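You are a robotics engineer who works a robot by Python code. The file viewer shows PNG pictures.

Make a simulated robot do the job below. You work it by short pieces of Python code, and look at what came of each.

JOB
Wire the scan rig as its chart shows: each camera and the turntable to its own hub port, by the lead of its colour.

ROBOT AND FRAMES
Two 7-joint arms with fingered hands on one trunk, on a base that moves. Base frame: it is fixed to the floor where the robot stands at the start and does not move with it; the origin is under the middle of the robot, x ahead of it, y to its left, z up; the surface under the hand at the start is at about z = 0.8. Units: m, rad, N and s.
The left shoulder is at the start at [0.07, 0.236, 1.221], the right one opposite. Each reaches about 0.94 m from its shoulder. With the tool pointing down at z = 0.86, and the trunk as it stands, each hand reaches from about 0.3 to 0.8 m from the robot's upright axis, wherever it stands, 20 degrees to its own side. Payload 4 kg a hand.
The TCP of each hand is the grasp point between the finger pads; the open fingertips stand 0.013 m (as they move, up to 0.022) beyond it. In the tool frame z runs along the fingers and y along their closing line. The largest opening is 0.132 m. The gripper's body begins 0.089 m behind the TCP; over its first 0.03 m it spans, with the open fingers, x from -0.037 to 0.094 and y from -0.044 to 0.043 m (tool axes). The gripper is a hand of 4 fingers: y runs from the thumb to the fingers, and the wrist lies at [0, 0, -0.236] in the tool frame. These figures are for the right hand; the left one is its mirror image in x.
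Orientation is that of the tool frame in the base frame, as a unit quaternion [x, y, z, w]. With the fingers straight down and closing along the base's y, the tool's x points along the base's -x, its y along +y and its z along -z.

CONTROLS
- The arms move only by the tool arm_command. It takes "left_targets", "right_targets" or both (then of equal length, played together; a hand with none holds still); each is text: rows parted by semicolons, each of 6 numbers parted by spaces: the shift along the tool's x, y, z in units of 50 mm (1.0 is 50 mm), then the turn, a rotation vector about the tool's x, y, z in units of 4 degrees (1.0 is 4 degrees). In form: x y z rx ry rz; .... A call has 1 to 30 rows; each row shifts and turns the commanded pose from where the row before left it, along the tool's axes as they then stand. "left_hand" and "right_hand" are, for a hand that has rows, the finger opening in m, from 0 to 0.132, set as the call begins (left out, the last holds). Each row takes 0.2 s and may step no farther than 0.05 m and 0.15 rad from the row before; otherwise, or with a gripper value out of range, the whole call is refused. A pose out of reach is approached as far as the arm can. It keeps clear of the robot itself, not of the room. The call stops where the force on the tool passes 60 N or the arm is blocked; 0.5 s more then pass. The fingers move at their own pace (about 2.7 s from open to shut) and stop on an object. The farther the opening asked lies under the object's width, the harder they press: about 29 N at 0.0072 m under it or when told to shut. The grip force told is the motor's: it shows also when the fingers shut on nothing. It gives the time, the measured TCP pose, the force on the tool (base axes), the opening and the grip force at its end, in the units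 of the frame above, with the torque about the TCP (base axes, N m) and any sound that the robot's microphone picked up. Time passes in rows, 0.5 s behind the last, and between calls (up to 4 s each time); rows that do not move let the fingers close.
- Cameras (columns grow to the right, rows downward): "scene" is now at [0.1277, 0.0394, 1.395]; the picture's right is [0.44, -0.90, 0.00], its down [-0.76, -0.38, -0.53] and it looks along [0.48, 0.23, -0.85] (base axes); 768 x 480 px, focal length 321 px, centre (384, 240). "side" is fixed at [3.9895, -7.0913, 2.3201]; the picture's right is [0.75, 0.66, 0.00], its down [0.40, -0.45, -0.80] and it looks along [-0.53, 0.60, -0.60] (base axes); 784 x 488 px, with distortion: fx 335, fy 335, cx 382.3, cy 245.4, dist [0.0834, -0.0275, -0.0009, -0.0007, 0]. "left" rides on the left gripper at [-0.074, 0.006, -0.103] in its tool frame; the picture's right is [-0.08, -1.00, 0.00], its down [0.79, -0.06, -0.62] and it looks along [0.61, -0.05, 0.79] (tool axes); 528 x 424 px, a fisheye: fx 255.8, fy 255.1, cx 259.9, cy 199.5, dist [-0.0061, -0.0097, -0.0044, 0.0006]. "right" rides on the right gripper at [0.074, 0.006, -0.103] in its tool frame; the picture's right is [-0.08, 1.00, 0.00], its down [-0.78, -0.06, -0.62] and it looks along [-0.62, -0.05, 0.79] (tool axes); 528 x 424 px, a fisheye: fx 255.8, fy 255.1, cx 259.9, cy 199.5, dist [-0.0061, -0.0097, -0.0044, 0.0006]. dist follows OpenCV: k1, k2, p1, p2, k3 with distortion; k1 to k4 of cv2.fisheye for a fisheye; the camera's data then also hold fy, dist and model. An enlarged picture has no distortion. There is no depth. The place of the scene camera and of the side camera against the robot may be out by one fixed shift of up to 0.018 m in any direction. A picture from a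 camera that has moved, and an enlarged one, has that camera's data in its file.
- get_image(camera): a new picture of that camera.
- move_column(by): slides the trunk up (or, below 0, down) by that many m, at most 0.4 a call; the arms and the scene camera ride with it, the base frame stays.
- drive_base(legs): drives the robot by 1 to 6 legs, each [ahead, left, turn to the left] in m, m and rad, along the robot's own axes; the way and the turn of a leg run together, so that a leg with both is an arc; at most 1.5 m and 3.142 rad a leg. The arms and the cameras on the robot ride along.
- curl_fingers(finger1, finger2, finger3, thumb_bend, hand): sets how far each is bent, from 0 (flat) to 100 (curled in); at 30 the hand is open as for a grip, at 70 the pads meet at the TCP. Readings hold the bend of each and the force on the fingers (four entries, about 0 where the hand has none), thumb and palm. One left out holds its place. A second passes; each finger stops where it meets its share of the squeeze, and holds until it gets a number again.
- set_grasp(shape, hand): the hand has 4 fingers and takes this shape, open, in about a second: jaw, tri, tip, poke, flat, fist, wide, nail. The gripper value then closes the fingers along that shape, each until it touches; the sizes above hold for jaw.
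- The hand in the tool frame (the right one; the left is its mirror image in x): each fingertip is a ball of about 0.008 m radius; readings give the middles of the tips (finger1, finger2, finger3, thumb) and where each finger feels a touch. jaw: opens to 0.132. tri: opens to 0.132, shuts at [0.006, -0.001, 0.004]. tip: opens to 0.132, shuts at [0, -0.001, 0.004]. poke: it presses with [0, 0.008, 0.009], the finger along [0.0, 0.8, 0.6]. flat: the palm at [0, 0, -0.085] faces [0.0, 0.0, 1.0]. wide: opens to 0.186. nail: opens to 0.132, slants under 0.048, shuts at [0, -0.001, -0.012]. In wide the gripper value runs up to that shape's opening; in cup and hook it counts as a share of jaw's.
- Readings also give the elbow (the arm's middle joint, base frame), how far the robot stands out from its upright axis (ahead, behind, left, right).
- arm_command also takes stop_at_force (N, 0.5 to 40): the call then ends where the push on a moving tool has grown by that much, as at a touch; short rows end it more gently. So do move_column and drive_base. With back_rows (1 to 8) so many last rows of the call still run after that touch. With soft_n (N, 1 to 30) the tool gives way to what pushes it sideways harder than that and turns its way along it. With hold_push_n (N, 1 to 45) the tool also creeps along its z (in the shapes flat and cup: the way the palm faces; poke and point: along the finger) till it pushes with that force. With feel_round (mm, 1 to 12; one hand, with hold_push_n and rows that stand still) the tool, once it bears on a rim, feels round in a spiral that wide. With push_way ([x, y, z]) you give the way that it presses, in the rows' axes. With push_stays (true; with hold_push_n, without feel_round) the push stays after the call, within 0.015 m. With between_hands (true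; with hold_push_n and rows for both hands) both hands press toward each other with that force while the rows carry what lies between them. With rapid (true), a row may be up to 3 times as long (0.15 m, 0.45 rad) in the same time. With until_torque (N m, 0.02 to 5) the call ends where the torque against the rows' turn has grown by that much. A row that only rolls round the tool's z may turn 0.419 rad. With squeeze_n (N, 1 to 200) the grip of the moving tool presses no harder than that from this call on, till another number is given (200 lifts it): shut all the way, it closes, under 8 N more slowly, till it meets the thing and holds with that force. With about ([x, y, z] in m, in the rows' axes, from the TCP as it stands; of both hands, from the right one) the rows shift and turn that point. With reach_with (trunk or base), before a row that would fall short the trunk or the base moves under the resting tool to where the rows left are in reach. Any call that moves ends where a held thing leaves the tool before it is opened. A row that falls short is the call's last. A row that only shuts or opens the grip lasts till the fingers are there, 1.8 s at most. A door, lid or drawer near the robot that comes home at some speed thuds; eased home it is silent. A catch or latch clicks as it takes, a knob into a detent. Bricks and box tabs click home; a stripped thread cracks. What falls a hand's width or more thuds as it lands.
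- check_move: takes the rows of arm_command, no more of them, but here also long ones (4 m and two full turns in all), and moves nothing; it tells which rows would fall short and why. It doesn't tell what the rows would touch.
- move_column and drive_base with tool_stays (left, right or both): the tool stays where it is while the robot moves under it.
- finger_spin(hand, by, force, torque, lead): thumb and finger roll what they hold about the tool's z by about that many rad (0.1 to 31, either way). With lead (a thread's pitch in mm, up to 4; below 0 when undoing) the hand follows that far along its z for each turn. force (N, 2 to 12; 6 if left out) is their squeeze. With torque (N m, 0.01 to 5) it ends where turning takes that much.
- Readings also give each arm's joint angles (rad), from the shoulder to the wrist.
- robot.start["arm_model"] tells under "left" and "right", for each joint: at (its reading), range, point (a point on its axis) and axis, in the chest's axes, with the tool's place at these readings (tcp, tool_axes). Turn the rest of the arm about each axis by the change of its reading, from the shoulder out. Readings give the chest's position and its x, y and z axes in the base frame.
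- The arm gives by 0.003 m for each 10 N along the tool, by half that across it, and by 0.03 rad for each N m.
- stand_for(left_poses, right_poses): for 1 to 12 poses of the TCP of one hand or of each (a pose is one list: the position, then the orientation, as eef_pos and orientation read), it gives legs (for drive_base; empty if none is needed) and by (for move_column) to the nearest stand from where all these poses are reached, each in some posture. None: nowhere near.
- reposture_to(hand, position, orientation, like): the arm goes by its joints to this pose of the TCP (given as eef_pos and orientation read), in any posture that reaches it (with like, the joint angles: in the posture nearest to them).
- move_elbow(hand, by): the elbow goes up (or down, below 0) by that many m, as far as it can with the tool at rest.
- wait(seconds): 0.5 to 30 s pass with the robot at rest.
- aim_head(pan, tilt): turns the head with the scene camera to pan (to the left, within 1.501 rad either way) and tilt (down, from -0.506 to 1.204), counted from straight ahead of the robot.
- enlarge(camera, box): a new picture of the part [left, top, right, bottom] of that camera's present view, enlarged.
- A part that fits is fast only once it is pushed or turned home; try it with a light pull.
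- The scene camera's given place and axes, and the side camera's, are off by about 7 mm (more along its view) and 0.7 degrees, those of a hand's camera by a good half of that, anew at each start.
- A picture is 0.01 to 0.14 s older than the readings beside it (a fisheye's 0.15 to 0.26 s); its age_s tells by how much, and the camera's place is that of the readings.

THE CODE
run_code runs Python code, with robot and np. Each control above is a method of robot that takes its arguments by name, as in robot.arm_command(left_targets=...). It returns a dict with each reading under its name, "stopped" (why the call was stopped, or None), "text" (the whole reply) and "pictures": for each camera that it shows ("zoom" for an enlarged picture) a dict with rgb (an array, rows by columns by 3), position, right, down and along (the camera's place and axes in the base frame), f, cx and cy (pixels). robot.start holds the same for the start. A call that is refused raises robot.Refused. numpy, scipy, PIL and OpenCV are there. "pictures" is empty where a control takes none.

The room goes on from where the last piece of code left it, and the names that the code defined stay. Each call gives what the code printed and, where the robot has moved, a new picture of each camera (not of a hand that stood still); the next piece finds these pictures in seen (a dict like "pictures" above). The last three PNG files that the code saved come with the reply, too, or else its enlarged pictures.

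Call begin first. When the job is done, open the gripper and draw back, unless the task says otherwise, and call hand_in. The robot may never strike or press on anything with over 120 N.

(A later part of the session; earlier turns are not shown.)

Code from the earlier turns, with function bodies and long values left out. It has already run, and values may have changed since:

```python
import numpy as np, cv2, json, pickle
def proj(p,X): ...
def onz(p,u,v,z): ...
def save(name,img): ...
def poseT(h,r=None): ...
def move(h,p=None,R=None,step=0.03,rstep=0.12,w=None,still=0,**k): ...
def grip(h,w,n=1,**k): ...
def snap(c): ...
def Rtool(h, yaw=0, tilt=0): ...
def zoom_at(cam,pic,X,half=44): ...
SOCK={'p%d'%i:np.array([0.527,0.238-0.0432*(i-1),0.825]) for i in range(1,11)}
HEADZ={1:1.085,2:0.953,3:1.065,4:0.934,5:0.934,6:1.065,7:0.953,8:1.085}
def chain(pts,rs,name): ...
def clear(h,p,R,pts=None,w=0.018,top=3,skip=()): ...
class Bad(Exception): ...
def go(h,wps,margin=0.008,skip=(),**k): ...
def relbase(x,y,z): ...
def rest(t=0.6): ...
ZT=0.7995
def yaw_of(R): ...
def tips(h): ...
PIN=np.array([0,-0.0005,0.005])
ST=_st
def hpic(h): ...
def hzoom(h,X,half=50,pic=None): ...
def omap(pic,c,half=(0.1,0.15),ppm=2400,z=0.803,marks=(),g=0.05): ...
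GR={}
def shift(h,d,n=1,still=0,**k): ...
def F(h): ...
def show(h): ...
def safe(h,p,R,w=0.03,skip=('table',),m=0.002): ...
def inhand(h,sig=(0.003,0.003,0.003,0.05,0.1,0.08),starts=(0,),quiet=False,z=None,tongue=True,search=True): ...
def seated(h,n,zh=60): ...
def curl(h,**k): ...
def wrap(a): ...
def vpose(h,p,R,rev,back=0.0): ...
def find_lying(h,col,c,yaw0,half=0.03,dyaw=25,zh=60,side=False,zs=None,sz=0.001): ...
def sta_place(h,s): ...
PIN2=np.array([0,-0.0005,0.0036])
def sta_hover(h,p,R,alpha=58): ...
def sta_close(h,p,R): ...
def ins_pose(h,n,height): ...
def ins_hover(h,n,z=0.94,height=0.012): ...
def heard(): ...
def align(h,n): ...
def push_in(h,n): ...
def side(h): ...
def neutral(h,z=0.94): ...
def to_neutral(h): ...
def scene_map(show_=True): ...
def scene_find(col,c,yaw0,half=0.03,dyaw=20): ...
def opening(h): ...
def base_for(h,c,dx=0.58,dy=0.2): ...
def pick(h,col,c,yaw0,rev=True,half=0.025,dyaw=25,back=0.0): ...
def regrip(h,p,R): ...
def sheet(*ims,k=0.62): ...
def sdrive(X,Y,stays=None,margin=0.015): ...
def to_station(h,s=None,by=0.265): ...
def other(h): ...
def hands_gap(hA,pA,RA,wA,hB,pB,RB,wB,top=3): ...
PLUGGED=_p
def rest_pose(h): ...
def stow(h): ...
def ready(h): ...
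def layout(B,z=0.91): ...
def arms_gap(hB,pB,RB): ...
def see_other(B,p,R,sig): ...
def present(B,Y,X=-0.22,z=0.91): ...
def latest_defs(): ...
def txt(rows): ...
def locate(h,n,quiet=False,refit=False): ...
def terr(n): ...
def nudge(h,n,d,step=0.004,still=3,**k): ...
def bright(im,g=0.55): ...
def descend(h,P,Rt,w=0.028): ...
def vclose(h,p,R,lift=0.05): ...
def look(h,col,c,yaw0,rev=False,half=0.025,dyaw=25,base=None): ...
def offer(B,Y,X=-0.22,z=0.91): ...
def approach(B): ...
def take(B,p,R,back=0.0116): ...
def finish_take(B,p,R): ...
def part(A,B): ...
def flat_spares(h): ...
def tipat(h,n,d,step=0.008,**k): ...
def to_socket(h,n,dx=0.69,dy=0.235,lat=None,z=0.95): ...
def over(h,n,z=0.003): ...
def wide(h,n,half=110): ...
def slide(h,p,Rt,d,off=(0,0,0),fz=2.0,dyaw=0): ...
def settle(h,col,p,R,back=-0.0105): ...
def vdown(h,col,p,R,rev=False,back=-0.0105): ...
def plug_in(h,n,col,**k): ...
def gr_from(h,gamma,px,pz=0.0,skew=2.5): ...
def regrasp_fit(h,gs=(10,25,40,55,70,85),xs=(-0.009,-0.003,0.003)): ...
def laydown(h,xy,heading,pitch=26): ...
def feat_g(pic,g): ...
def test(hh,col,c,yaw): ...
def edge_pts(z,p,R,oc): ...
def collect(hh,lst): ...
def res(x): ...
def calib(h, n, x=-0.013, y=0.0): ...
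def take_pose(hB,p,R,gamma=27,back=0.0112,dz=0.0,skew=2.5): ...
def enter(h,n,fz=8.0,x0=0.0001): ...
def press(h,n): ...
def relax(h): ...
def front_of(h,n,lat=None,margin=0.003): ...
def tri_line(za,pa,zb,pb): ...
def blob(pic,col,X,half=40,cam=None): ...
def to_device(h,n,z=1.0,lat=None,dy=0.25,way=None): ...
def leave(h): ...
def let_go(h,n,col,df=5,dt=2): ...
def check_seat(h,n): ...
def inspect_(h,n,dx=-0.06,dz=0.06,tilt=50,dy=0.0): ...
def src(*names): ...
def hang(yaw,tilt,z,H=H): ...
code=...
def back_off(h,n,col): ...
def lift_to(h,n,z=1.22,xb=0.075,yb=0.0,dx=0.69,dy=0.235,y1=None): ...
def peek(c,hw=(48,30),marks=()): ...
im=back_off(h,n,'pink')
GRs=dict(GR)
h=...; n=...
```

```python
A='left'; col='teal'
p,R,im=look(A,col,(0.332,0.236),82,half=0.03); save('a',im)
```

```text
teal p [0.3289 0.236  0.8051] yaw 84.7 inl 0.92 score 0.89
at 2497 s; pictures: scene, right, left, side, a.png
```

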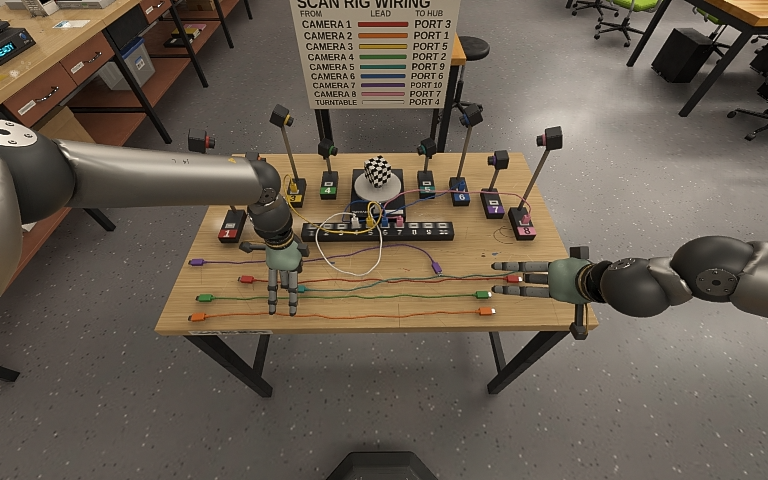

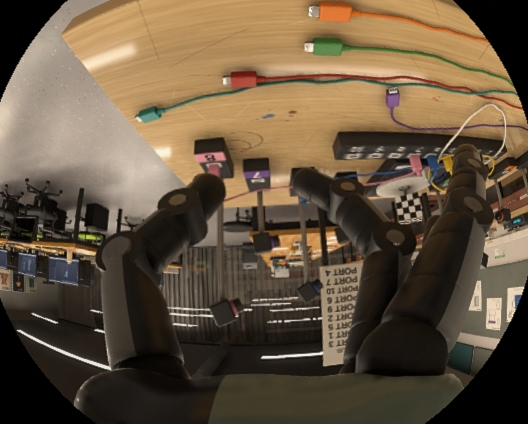

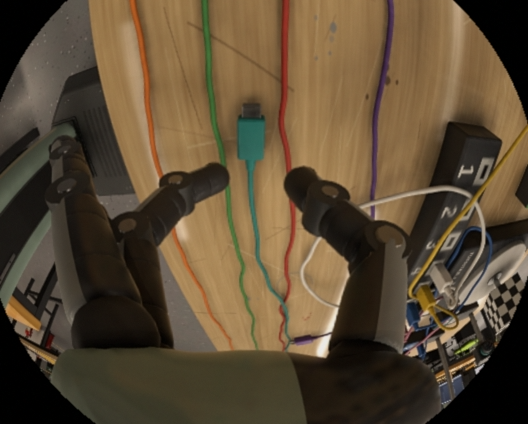

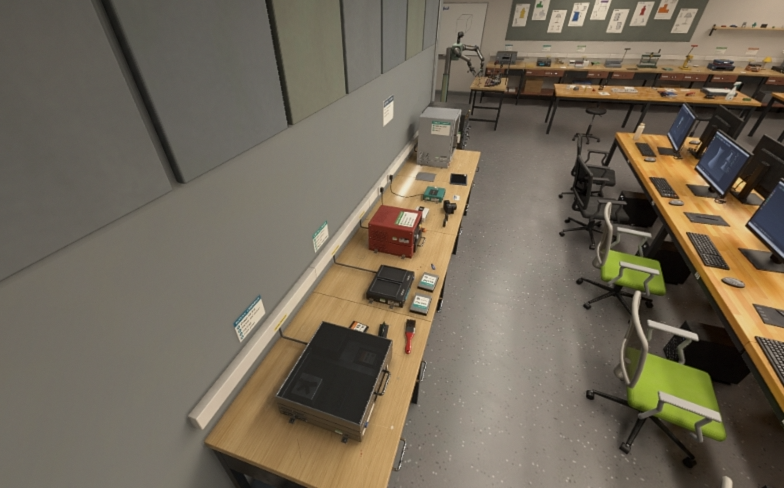

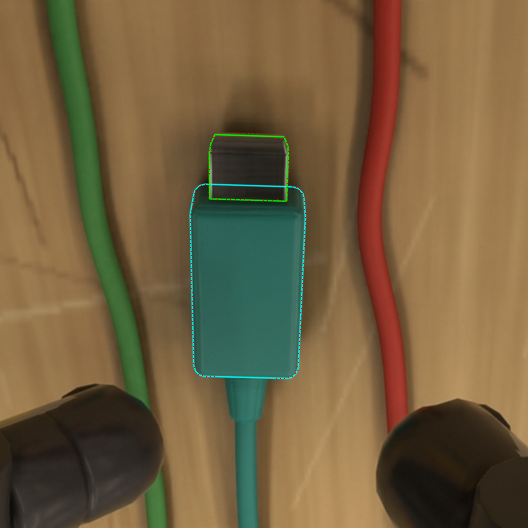

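```python
src('slide','safe','tips','pick_marks','at_tool')
pic=hzoom(A,p,90); save('a',omap(pic,p[:2],(0.06,0.08),5000,0.8015,g=0.02)); show(A)
```

```text
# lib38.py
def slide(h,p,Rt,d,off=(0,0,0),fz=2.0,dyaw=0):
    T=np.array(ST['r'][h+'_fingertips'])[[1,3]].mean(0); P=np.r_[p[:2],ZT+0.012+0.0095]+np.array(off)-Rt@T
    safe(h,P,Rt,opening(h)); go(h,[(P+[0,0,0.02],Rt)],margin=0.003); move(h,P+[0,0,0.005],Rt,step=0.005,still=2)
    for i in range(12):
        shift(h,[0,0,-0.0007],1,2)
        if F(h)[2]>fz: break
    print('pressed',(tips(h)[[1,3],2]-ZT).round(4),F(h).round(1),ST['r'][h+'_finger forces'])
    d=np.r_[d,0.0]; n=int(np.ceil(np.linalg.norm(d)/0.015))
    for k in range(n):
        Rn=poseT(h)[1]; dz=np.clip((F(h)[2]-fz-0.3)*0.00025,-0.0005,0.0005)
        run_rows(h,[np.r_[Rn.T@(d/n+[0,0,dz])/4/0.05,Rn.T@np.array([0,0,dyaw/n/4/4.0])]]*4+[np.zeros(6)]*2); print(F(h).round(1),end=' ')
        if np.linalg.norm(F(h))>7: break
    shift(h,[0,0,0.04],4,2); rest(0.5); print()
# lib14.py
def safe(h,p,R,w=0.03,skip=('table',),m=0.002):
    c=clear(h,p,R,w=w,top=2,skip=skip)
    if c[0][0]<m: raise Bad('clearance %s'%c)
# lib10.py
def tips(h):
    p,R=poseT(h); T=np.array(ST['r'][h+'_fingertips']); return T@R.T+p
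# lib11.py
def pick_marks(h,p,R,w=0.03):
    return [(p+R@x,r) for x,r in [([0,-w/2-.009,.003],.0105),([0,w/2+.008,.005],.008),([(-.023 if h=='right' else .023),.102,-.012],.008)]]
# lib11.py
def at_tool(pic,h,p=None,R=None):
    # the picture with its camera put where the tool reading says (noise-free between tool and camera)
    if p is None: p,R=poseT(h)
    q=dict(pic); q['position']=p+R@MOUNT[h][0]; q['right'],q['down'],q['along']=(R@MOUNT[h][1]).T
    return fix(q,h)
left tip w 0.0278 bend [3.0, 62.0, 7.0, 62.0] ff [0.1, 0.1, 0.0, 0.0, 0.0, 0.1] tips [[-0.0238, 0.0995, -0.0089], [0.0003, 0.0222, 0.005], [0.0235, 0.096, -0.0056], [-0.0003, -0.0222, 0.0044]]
at 2497 s; pictures: a.png
```

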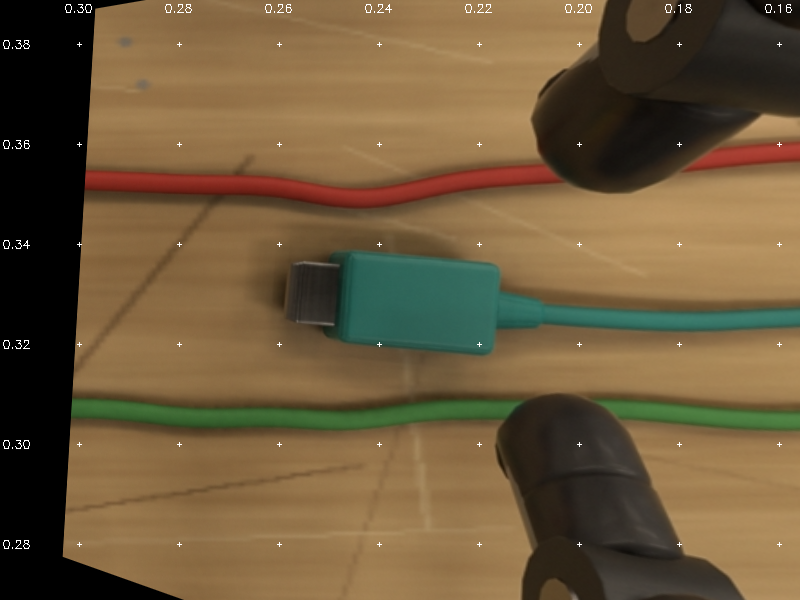

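```python
code='''
def spread(h,p,R,ahead=0.042,w=0.036,lat=0.0,w0=0.003):
    P,Rt=vpose(h,p+R[:,1]*lat,R,False,-ahead); safe(h,P,Rt,w)
    go(h,[(P+[0,0,0.02],Rt)],margin=0.003,w=w0,still=4); move(h,P+[0,0,0.005],Rt,step=0.005,still=2,stop_at_force=3)
    for i in range(12):
        shift(h,[0,0,-0.0007],1,2)
        if F(h)[2]>1.5: break
    print('pressed',(tips(h)[[1,3],2]-ZT).round(4),F(h).round(1),ST['r'][h+'_finger forces'],'open %.4f'%opening(h))
    grip(h,w,6); print('opened',(tips(h)[[1,3],2]-ZT).round(4),F(h).round(1),ST['r'][h+'_finger forces'],'open %.4f'%opening(h))
def glide(h,d,fz=1.8):
    d=np.r_[d[:2],0.0]; n=int(np.ceil(np.linalg.norm(d)/0.012))
    for k in range(n):
        dz=np.clip((F(h)[2]-fz)*0.00025,-0.0006,0.0006); shift(h,d/n+[0,0,dz],4,2); print(F(h).round(1),end=' ')
        if np.linalg.norm(F(h))>7: break
    print((tips(h)[[1,3],2]-ZT).round(4),ST['r'][h+'_finger forces'])
'''
open('lib54.py','w').write(code); exec(code)
spread(A,p,R,lat=0.003); rest(0.5); pic=hzoom(A,p+R[:,0]*0.025,100); save('a',pic['rgb'])
```

```text
pressed [0.0105 0.0112] [ 0.6 -0.   2.3] [0.1, 0.1, 0.0, 0.1, 3.1, 0.0] open 0.0033
opened [0.0101 0.0105] [-0.   0.2  1.6] [0.1, 0.0, 0.1, 0.0, 3.8, 0.1] open 0.0377
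at 2510 s; pictures: scene, left, side, a.png
```

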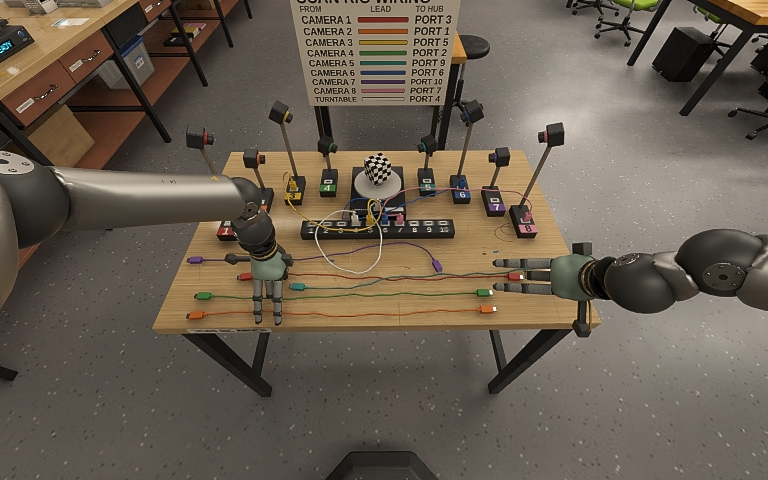

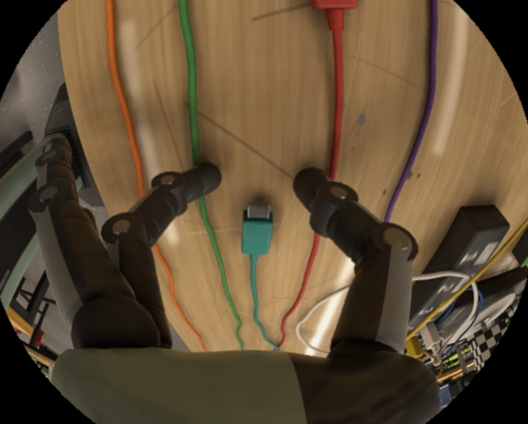

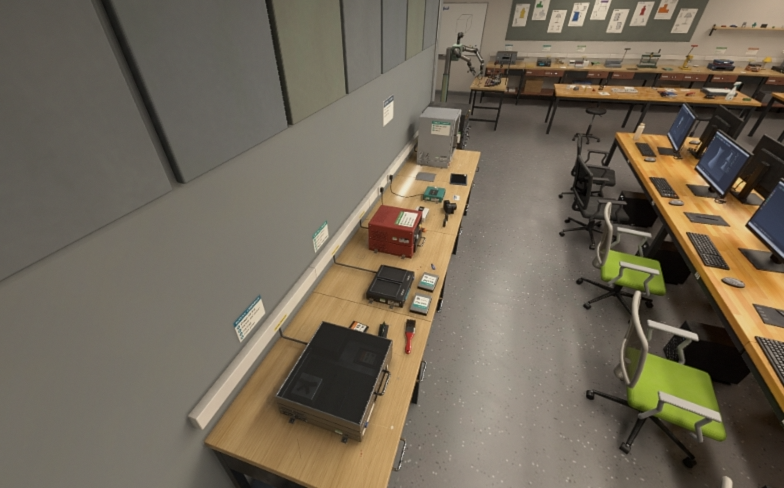

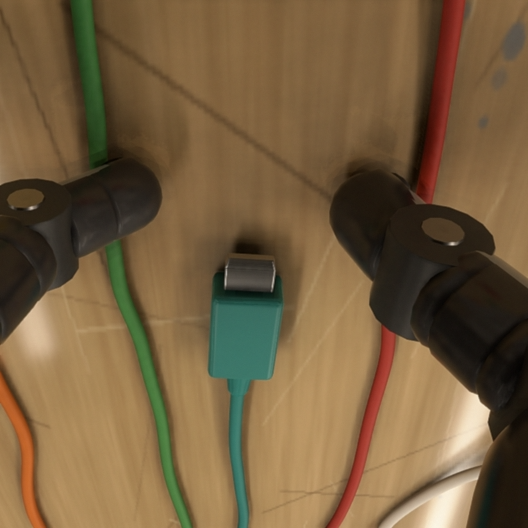

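```python
p,R,_=find_lying(A,col,p,yaw_of(R),0); T=tips(A)[[1,3]].mean(0); glide(A,p+R[:,0]*0.0108-T)
shift(A,[0,0,0.003],1,2); grip(A,0.028,4)
p,R,im1=settle(A,col,p,R,-0.0108); im2=vclose(A,p,R); sheet(im1,im2,k=0.9)
```

```text
teal p [0.3268 0.2377 0.8045] yaw 84.9 inl 0.93 score 0.84
[0.3 1.4 2.6] [ 0.2 -0.   0.1] [0.1 0.8 2.7] [0.0088 0.0099] [0.1, 3.2, 0.0, 0.0, 0.1, 0.0]
teal p [0.3285 0.2379 0.8059] yaw 84.3 inl 0.98 score 0.89
teal p [0.3297 0.2367 0.8047] yaw 84.4 inl 0.98 score 0.89
teal p [0.3297 0.2368 0.8047] yaw 84.1 inl 0.96 score 0.85
down: heights [ 9.5 11.3] ff [0.0, 2.9, 0.0, 0.1, 4.2, 0.0] F [-0.7  0.1  6.5] tips in plug [[9.9, 21.3, 4.3], [11.4, -24.8, 6.2]]
inhand: pinch in plug [10.7  1.   3.5] gamma 88.7 change [ 0.  -2.3  1.2] [-1.5  0.7 -1.1] inl 0.95 score 0.86
inhand: pinch in plug [11.3  0.9  4.6] gamma 88.5 change [-0.7  0.  -1.1] [-0.6  0.2  0.1] inl 0.94 score 0.87
ff [0.0, 14.1, 0.0, 0.0, 14.2, 0.0] open 0.0137 F [-0.1 -0.1  0.1]
at 2529 s; pictures: scene, left, side, a.png
```

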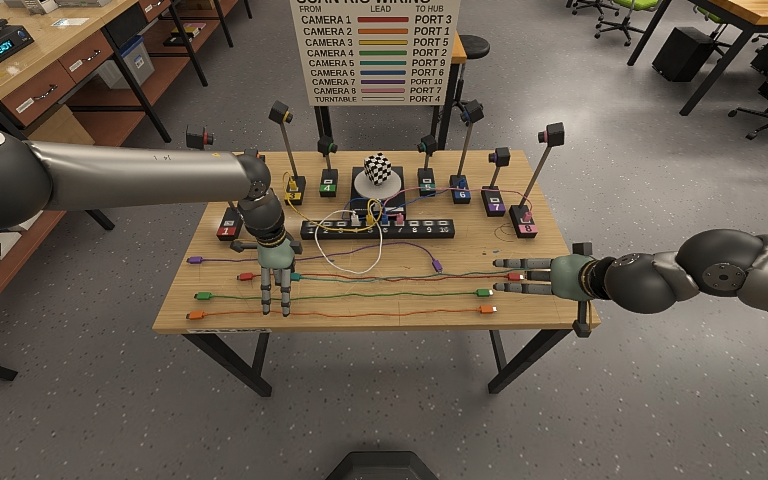

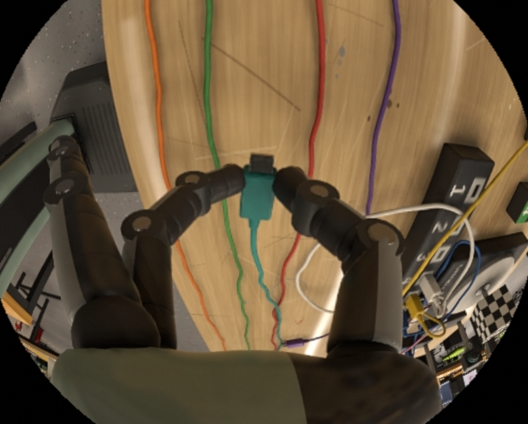

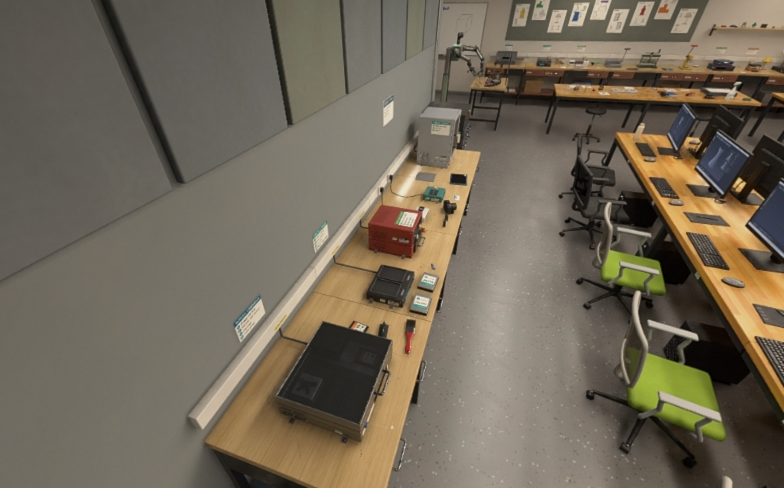

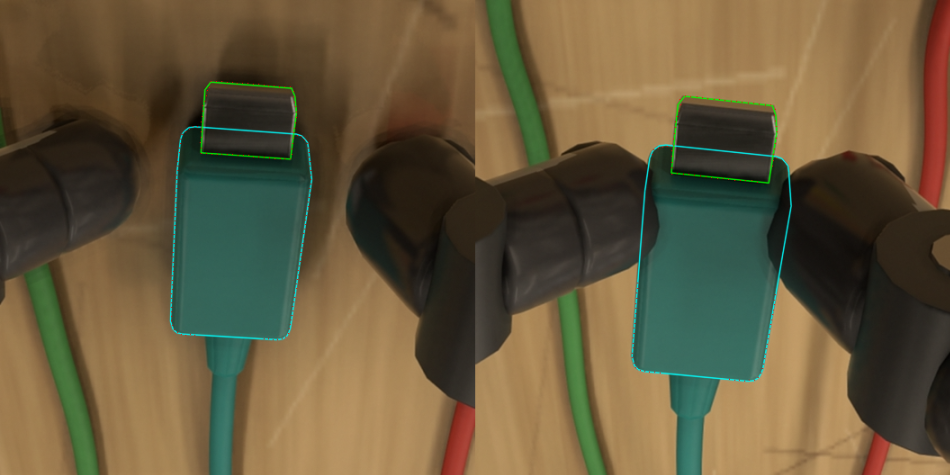

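```python
pa,Ra=poseT(A); go(A,[(np.r_[pa[0],pa[1]-0.05,0.92],Ra)])
im0=offer('right',0.10,z=0.92); p,R,im=approach('right'); sheet(im0,im,k=0.9)
```

```text
inhand: pinch in plug [11.   0.9  4.1] gamma 88.8 change [0.3 0.1 0.5] [ 0.  -0.3 -0. ] inl 0.92 score 0.85
[(('finger', 'thumb'), 0.0042), (('thumb', 'finger'), 0.0069), (('palm', 'cam'), 0.0149), (('thumb', 'thumb'), 0.0231)]
seen: off [ 3.3 -2.4  2.2] [-0.3 -1.5 -0.1] score 0.95
at 2544 s; pictures: scene, right, left, side, a.png
```

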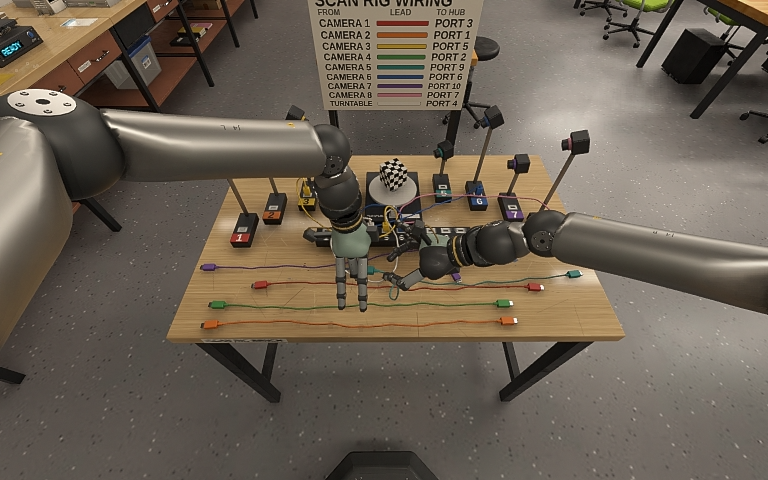

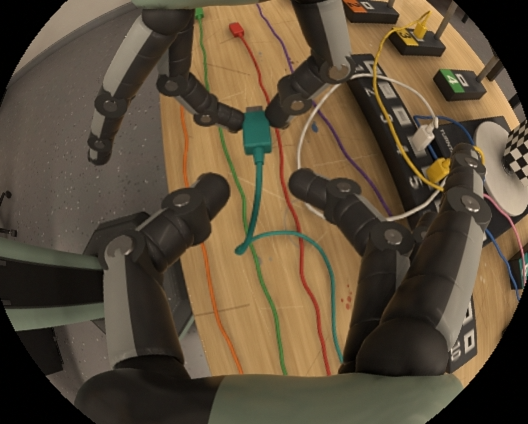

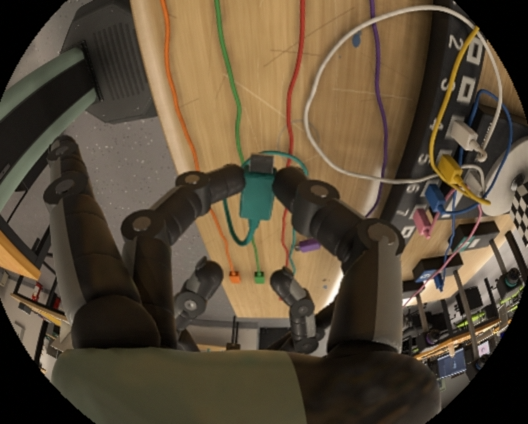

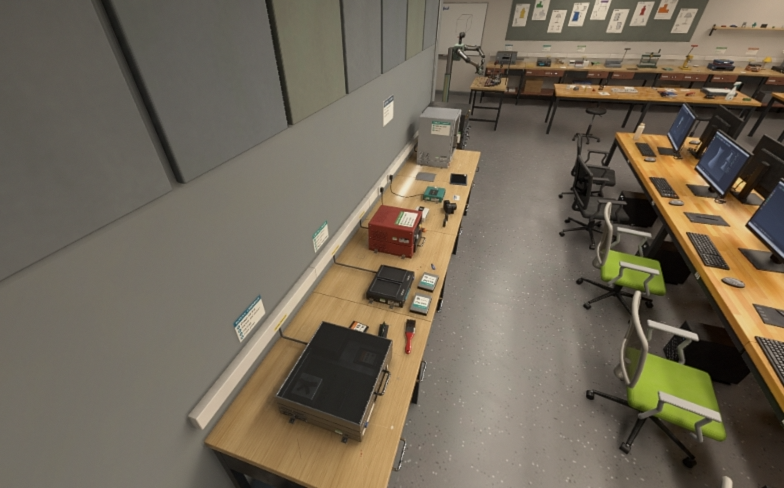

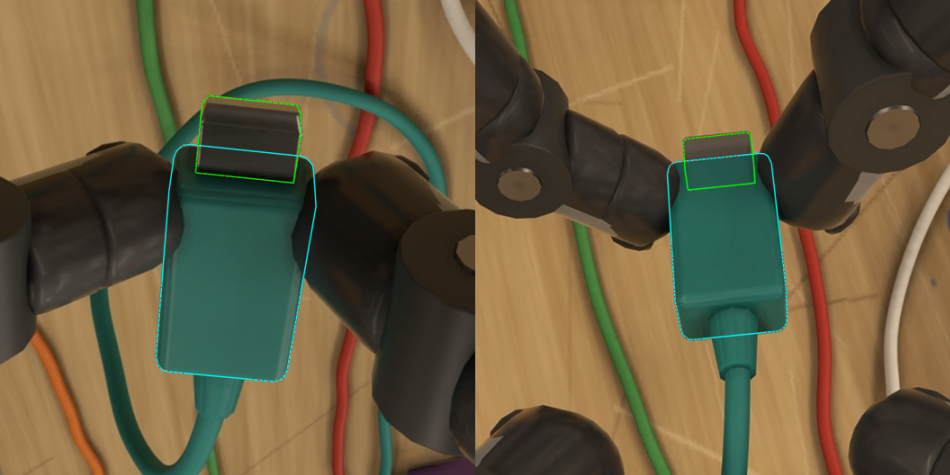

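```python
im=take('right',p,R,back=0.0115); h='right'
go(h,[(relbase(0.56,-0.06,1.0),Rtool(h,20,40))],step=0.02,stop_at_force=2.5)
for b in [25,45,45]:
    curl(h,finger1=b,finger3=b); show(h)
im2=inhand(h,search=False,sig=(0.001,0.001,0.001,0.03,0.03,0.03)); sheet(im,im2,k=0.9)
```

```text
seen: off [-1.   0.5 -2.4] [-0.2 -0.3  0.1] score 0.98
seen: off [-0.5  0.7 -0. ] [ 0.  -0.3 -0.1] score 0.98
seen: off [ 0.6 -0.7  1.3] [0.1 0.  0.1] score 0.97
seen: off [-0.3  0.8 -0.4] [-0.1  0.  -0. ] score 0.98
tips in plug [[-11.3, -23.2, -0.1], [-10.7, 21.8, 0.3]]
B [0.1, 4.0, 0.0, 0.0, 3.9, 0.0] A [0.0, 14.6, 0.1, 0.0, 14.3, 0.0] [-0.2  0.1  0.1]
seen: off [-0.1  0.1 -0.1] [ 0.3  0.3 -0.2] score 0.96
B [0.1, 11.9, 0.0, 0.1, 11.8, 0.0] tips in plug [[-10.3, -12.9, -0.1], [-11.4, 16.9, 1.8]]
inhand: pinch in plug [-9.5 -0.7 -0.5] gamma 26.6 change [-0.6 -0.5  0.7] [0.4 0.  0.7] inl 1.00 score 0.97
ff [0.1, 21.4, 0.0, 0.1, 21.5, 0.1]
right fingers w 0.0864 bend [24.0, 69.0, 22.0, 64.0] ff [0.1, 21.5, 0.1, 0.0, 21.5, 0.0] tips [[0.0226, 0.0804, 0.0027], [0.0004, 0.0116, 0.0044], [-0.023, 0.0821, 0.0024], [-0.0004, -0.0179, 0.0025]]
right fingers w 0.075 bend [33.0, 69.0, 34.0, 64.0] ff [0.0, 21.4, 0.1, 0.1, 21.4, 0.0] tips [[0.0231, 0.0687, 0.0063], [0.0004, 0.0116, 0.0044], [-0.0228, 0.0669, 0.0063], [-0.0004, -0.0179, 0.0025]]
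right fingers w 0.0644 bend [40.0, 69.0, 42.0, 64.0] ff [0.0, 21.5, 0.0, 0.0, 21.5, 0.1] tips [[0.0233, 0.058, 0.0069], [0.0004, 0.0116, 0.0044], [-0.023, 0.0554, 0.0059], [-0.0004, -0.0179, 0.0025]]
inhand: pinch in plug [-9.5 -0.9  0.1] gamma 29.3 change [ 0.   0.1 -0.2] [-0.2 -2.7 -0.3] inl 0.97 score 0.86
at 2575 s; pictures: scene, right, left, side, a.png
```

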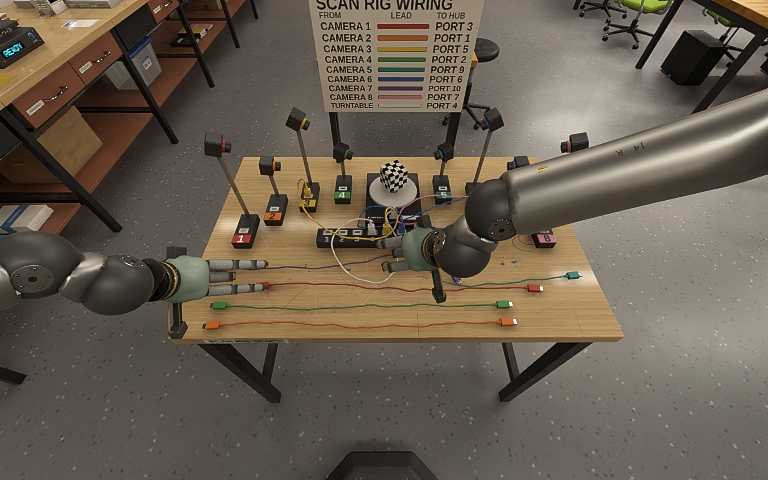

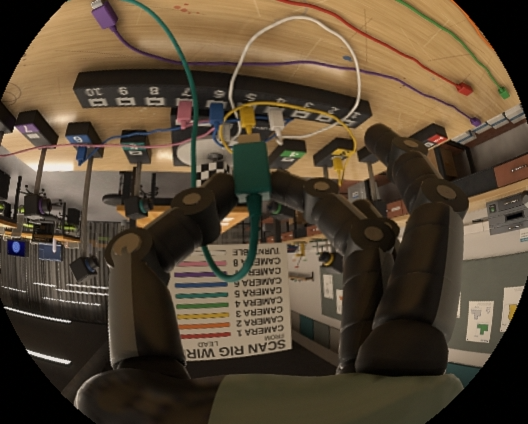

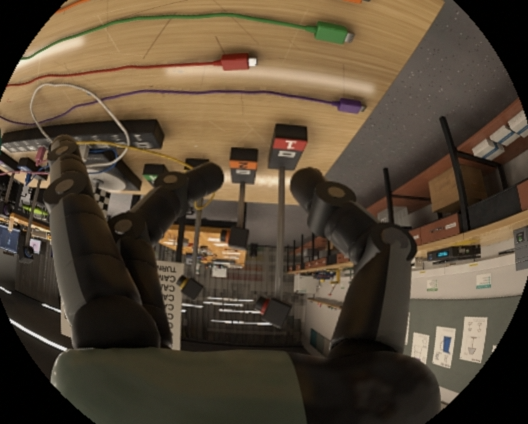

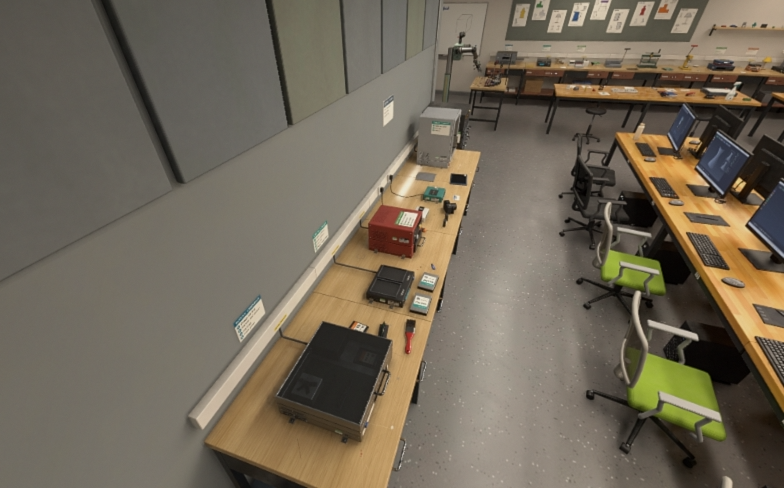

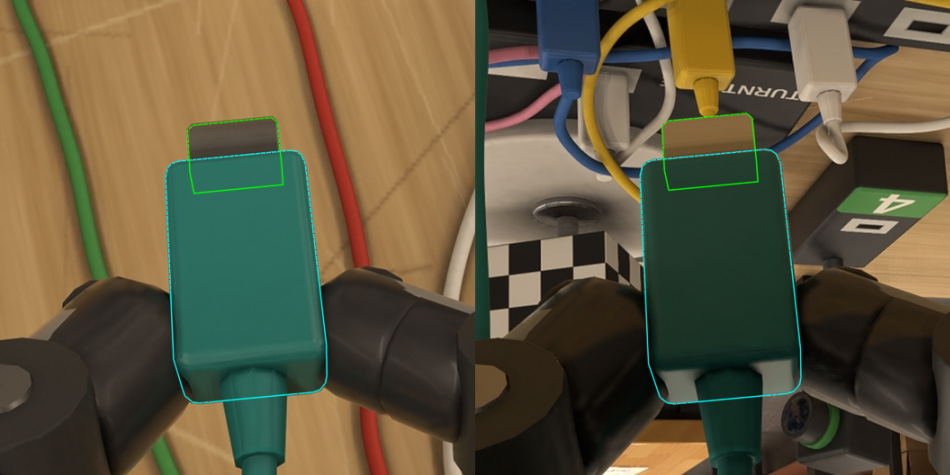

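```python
code='''
def hand_spheres(h,w=0.018):
    a=w/2; S=chain([(0,-a-.0085,.004),(0,-a-.019,-.017),(0,-a-.041,-.047),(0,-.03,-.09)],[.0095,.011,.012,.014],'thumb')
    S+=chain([(0,a+.008,.005),(0,a+.027,-.012),(0,a+.042,-.046),(0,.035,-.09)],[.008,.009,.010,.012],'finger')
    for x,i in((.023,0),(-.023,2)):
        b=ST['r'][h+'_bend'][i]
        if b<20: S+=chain([(x,.101,-.010),(x,.07,-.048),(x,.035,-.09)],[.008,.010,.012],'spare')
        else:
            t=min(b/69,1); T=ST['r'][h+'_fingertips'][i]
            S+=chain([(x,T[1],T[2]),(x,T[1]-.013+.032*t,T[2]-.022),(x,.072-.021*t,-.048),(x,.035,-.09)],[.008,.010,.011,.012],'spare')
    S+=[('palm',np.array([0,0,-.115]),.048),('cam',np.array([.078,.006,-.108]),.021)]+chain([(.08,.006,-.12),(.04,.006,-.15)],[.008,.008],'cam')
    S+=chain([(0,0,-.15),(0,0,-.24)],[.04,.05],'wrist')
    P=np.array([s[1] for s in S]); P[:,0]*=1 if h=='right' else -1
    return [s[0] for s in S],P,np.array([s[2] for s in S])
'''
open('lib55.py','w').write(code); exec(code)
n='c5'; curl(h,finger1=47,finger3=47); show(h)
P,Rt=ins_pose(h,n,0.0); print(clear(h,P-[0,0,0.009],Rt,w=opening(h),top=5))
sdrive(-0.06,0.12,stays=h)
go(h,[(np.r_[0.45,-0.13,1.03],Rt),(np.r_[P[0]-0.05,P[1]-0.005,1.0],Rt)],step=0.012,stop_at_force=2.0); rest(0.5)
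im=inhand(h,search=False,sig=(0.001,0.001,0.001,0.03,0.05,0.03)); save('a',im)
```

```text
right fingers w 0.0533 bend [47.0, 69.0, 47.0, 64.0] ff [0.0, 21.5, 0.1, 0.0, 21.4, 0.1] tips [[0.0232, 0.0458, 0.0054], [0.0004, 0.0116, 0.0044], [-0.0228, 0.0469, 0.0049], [-0.0004, -0.0179, 0.0025]]
[(0.0146, 'stand5', 'thumb'), (0.0193, 'platter', 'spare'), (0.0209, 'lens5', 'spare'), (0.0222, 'ttbase', 'spare'), (0.0244, 'head5', 'spare')]
  > cut short: leg 1
inhand: pinch in plug [-9.1 -0.6 -1. ] gamma 28.5 change [-0.4 -0.2  1. ] [0.6 0.8 0.5] inl 0.97 score 0.90
at 2596 s; pictures: scene, right, left, side, a.png
```

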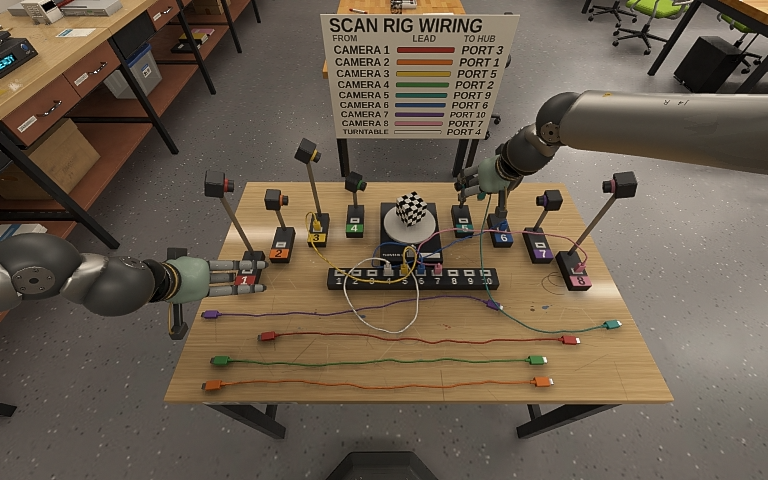

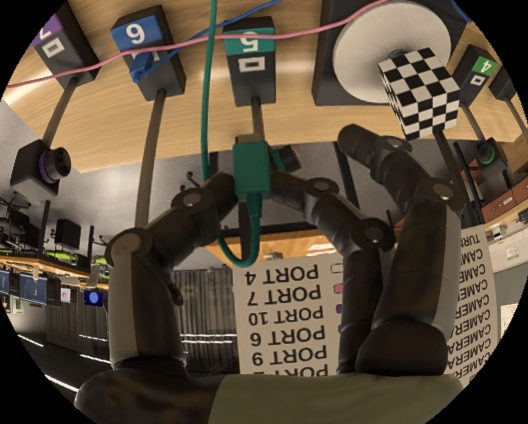

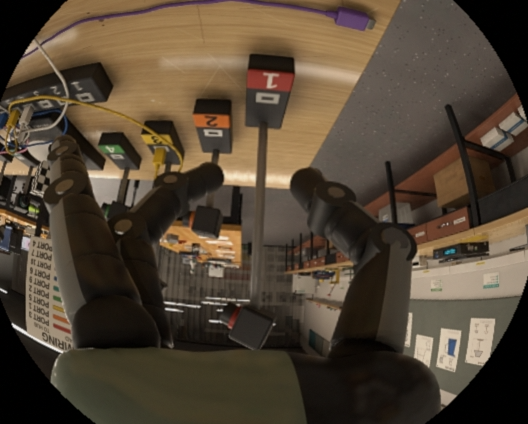

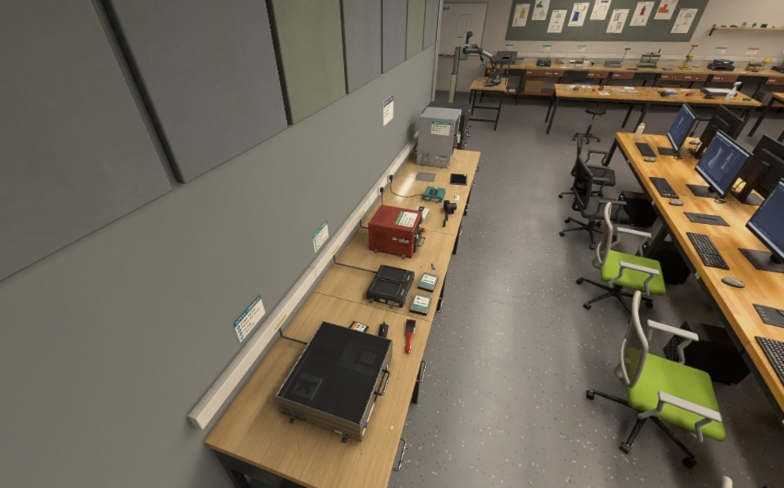

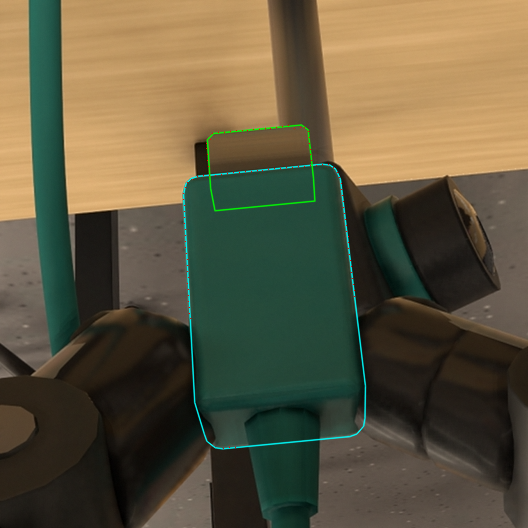

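```python
hp=hpic(h); sc=snap('scene'); z=zoom_at('scene',sc,[0.66,-0.13,0.86],(48,30)); im=z['rgb'].copy()
for uv in [(250,35),(150,50),(330,24)]:
    for zz in [0.82,0.84,0.86,0.88,0.90]:
        X=onz(hp,*uv,zz); u=proj(z,X)[0]; cv2.drawMarker(im,(int(u[0]),int(u[1])),(255,255,255),0,8); cv2.putText(im,'%.2f'%zz,(int(u[0])+6,int(u[1])),0,0.4,(255,255,0))
    print(uv,onz(hp,*uv,0.84),onz(hp,*uv,0.88))
for k in ['c5','c6']:
    u=proj(z,SOCK[k])[0]; cv2.drawMarker(im,(int(u[0]),int(u[1])),(255,0,0),0,8)
save('a',im)
```

```text
(250, 35) [ 0.6589 -0.1255  0.84  ] [ 0.6358 -0.1258  0.88  ]
(150, 50) [ 0.6552 -0.219   0.84  ] [ 0.6328 -0.2016  0.88  ]
(330, 24) [ 0.6492 -0.053   0.84  ] [ 0.6279 -0.0671  0.88  ]
at 2596 s; pictures: a.png
```

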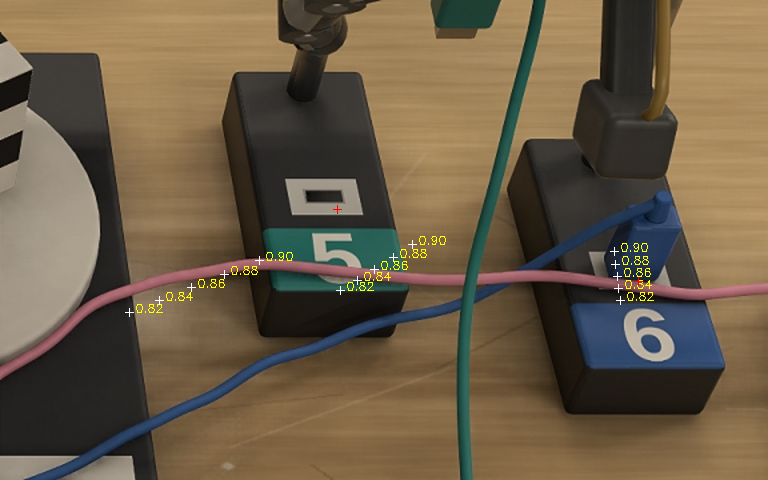

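```python
im=front_of(h,n,0.0); sheet(im,wide(h,n),k=0.9); show(h)
```

```text
clear at seat [(0.0141, 'stand5', 'thumb'), (0.0198, 'lens5', 'spare'), (0.0201, 'platter', 'spare')]
tip err [-20.1   0.1   9.3] turn [ 0.3  0.5 -0.5] plug inl 0.97 sock inl 1.00 F [-0.   0.  -0.1]
right fingers w 0.0529 bend [47.0, 69.0, 47.0, 64.0] ff [0.0, 21.7, 0.0, 0.0, 21.8, 0.0] tips [[0.0232, 0.0458, 0.0054], [0.0004, 0.0116, 0.0044], [-0.0228, 0.0469, 0.0049], [0.0, -0.0175, 0.0021]]
at 2601 s; pictures: scene, right, side, a.png
```

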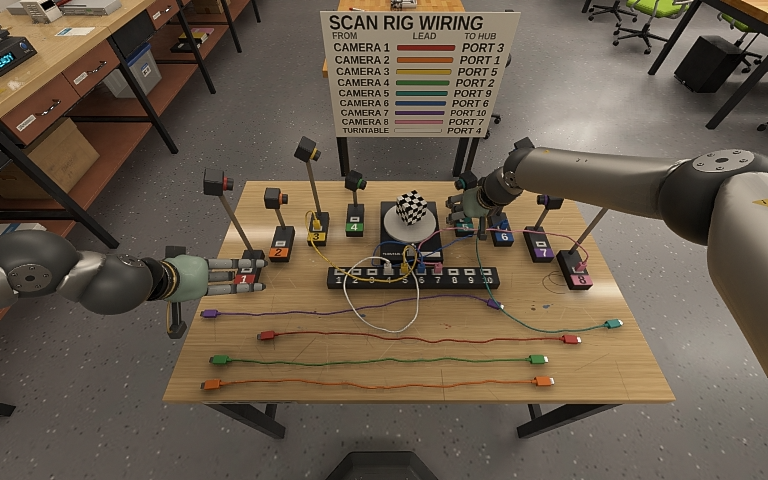

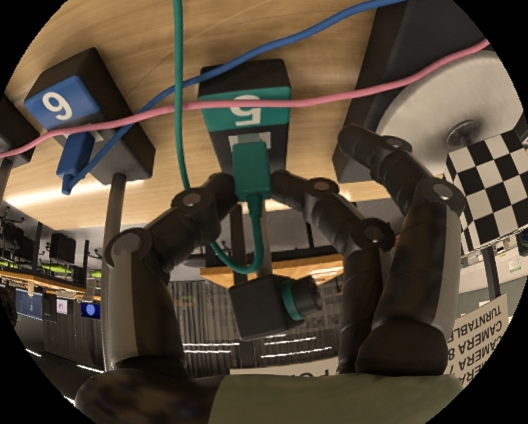

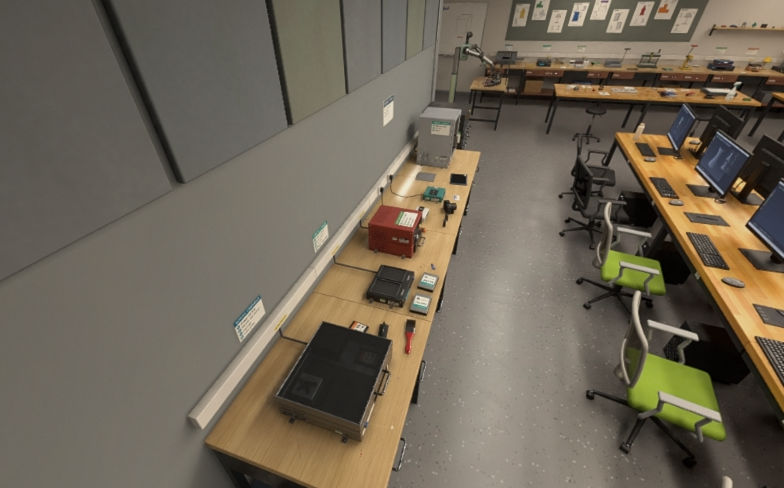

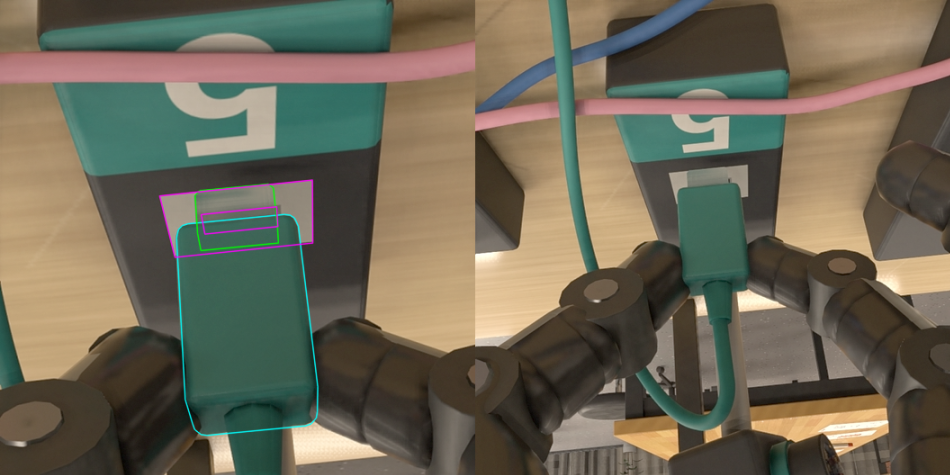

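```python
calib(h,n); over(h,n); plug_in(h,n,'teal')
```

```text
touch [0.3, 0.3, 0.5, 0.8, 1.6, 2.9] tip [-13.1   0.2  -0.1] -> along ray 0.3 mm
tip err [-13.4   0.    2.7] turn [ 0.3  0.5 -0.5] plug inl 1.00 sock inl 1.00 F [-0.4  0.2 -0. ]
tip err [-0.1  0.   5.5] turn [ 0.3  0.5 -0.5] plug inl 0.96 sock inl 0.88 F [0.  0.3 0. ]
tip err [ 0.2 -0.4  3. ] turn [ 0.3  0.5 -0.5] plug inl 1.00 sock inl 0.90 F [0.2 0.1 0.1]
tip err [-0.9  0.3  1.2] turn [ 0.3  0.5 -0.5] plug inl 0.99 sock inl 0.95 F [-0.1  0.1  0.1]
[0.3, 0.7, 1.4, 3.0, 3.3, 3.6, 4.7, 6.3, 6.5, 7.9]
tip err [ 0.7 -0.2 -4.6] turn [-0.3  2.3  0.3] plug inl 1.00 sock inl 0.95 F [-0.1  0.6  8. ]
  > heard: snap
[8.5, 8.9, 9.9, 7.9, 8.2, 'snap', 7.9, 10.0, 12.9, 14.4] F [-2.6  0.5 14.4]
tip err [ 0.3 -0.  -9.3] turn [0.5 2.1 0.1] plug inl 1.00 sock inl 0.97 F [-2.5  0.8 14.5]
relaxed [ 0.1  1.9 -0.9]
released ff [0.1, 0.0, 0.0, 0.1, 0.0, 0.0] open 0.0261 F [-0.2  0.3 -0.1]
[-0.3  0.2 -0.2] [-0.2  0.4  0. ]
seated c5 gap mm -0.26 inl 0.97 0.94
at 2645 s; pictures: scene, right, side, a.png
```

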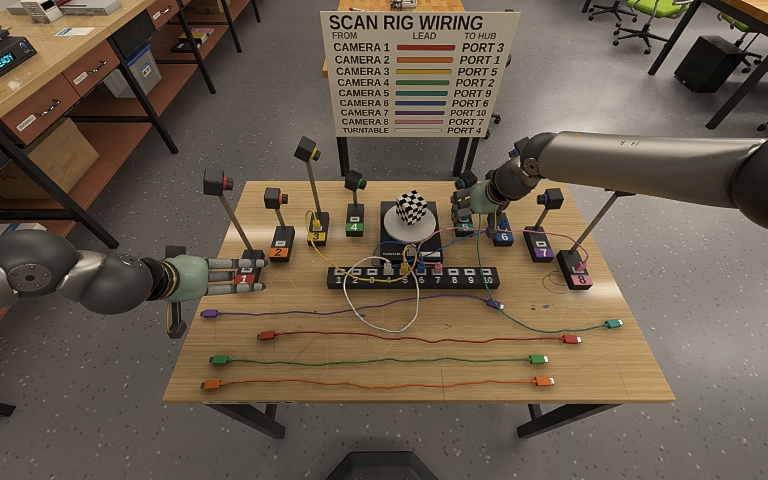

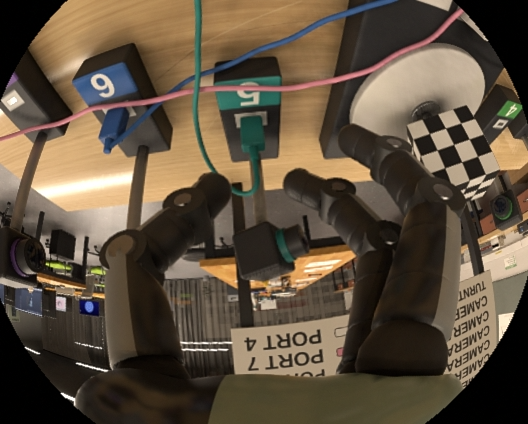

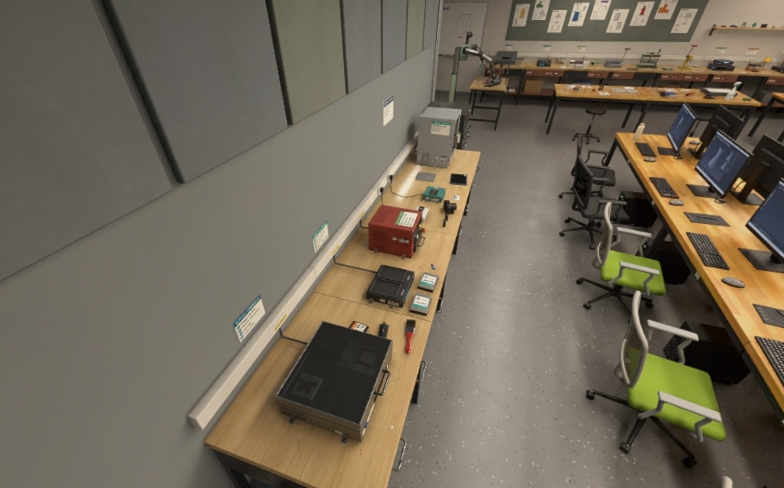

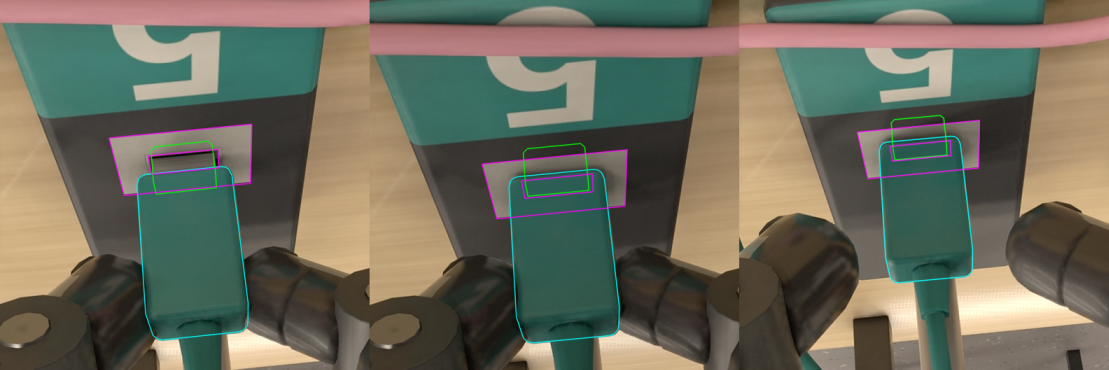

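```python
r=shift(h,[-0.02,0,0.06],6,1,stop_at_force=2); leave(h)
A='right'; col='teal'
p,R,im=look(A,col,(0.393,-0.46),-80,half=0.03,base=(-0.2,-0.25)); save('a',im)
```

```text
teal p [ 0.3856 -0.4424  0.8052] yaw -79.9 inl 0.89 score 0.82
at 2665 s; pictures: scene, right, left, side, a.png
```

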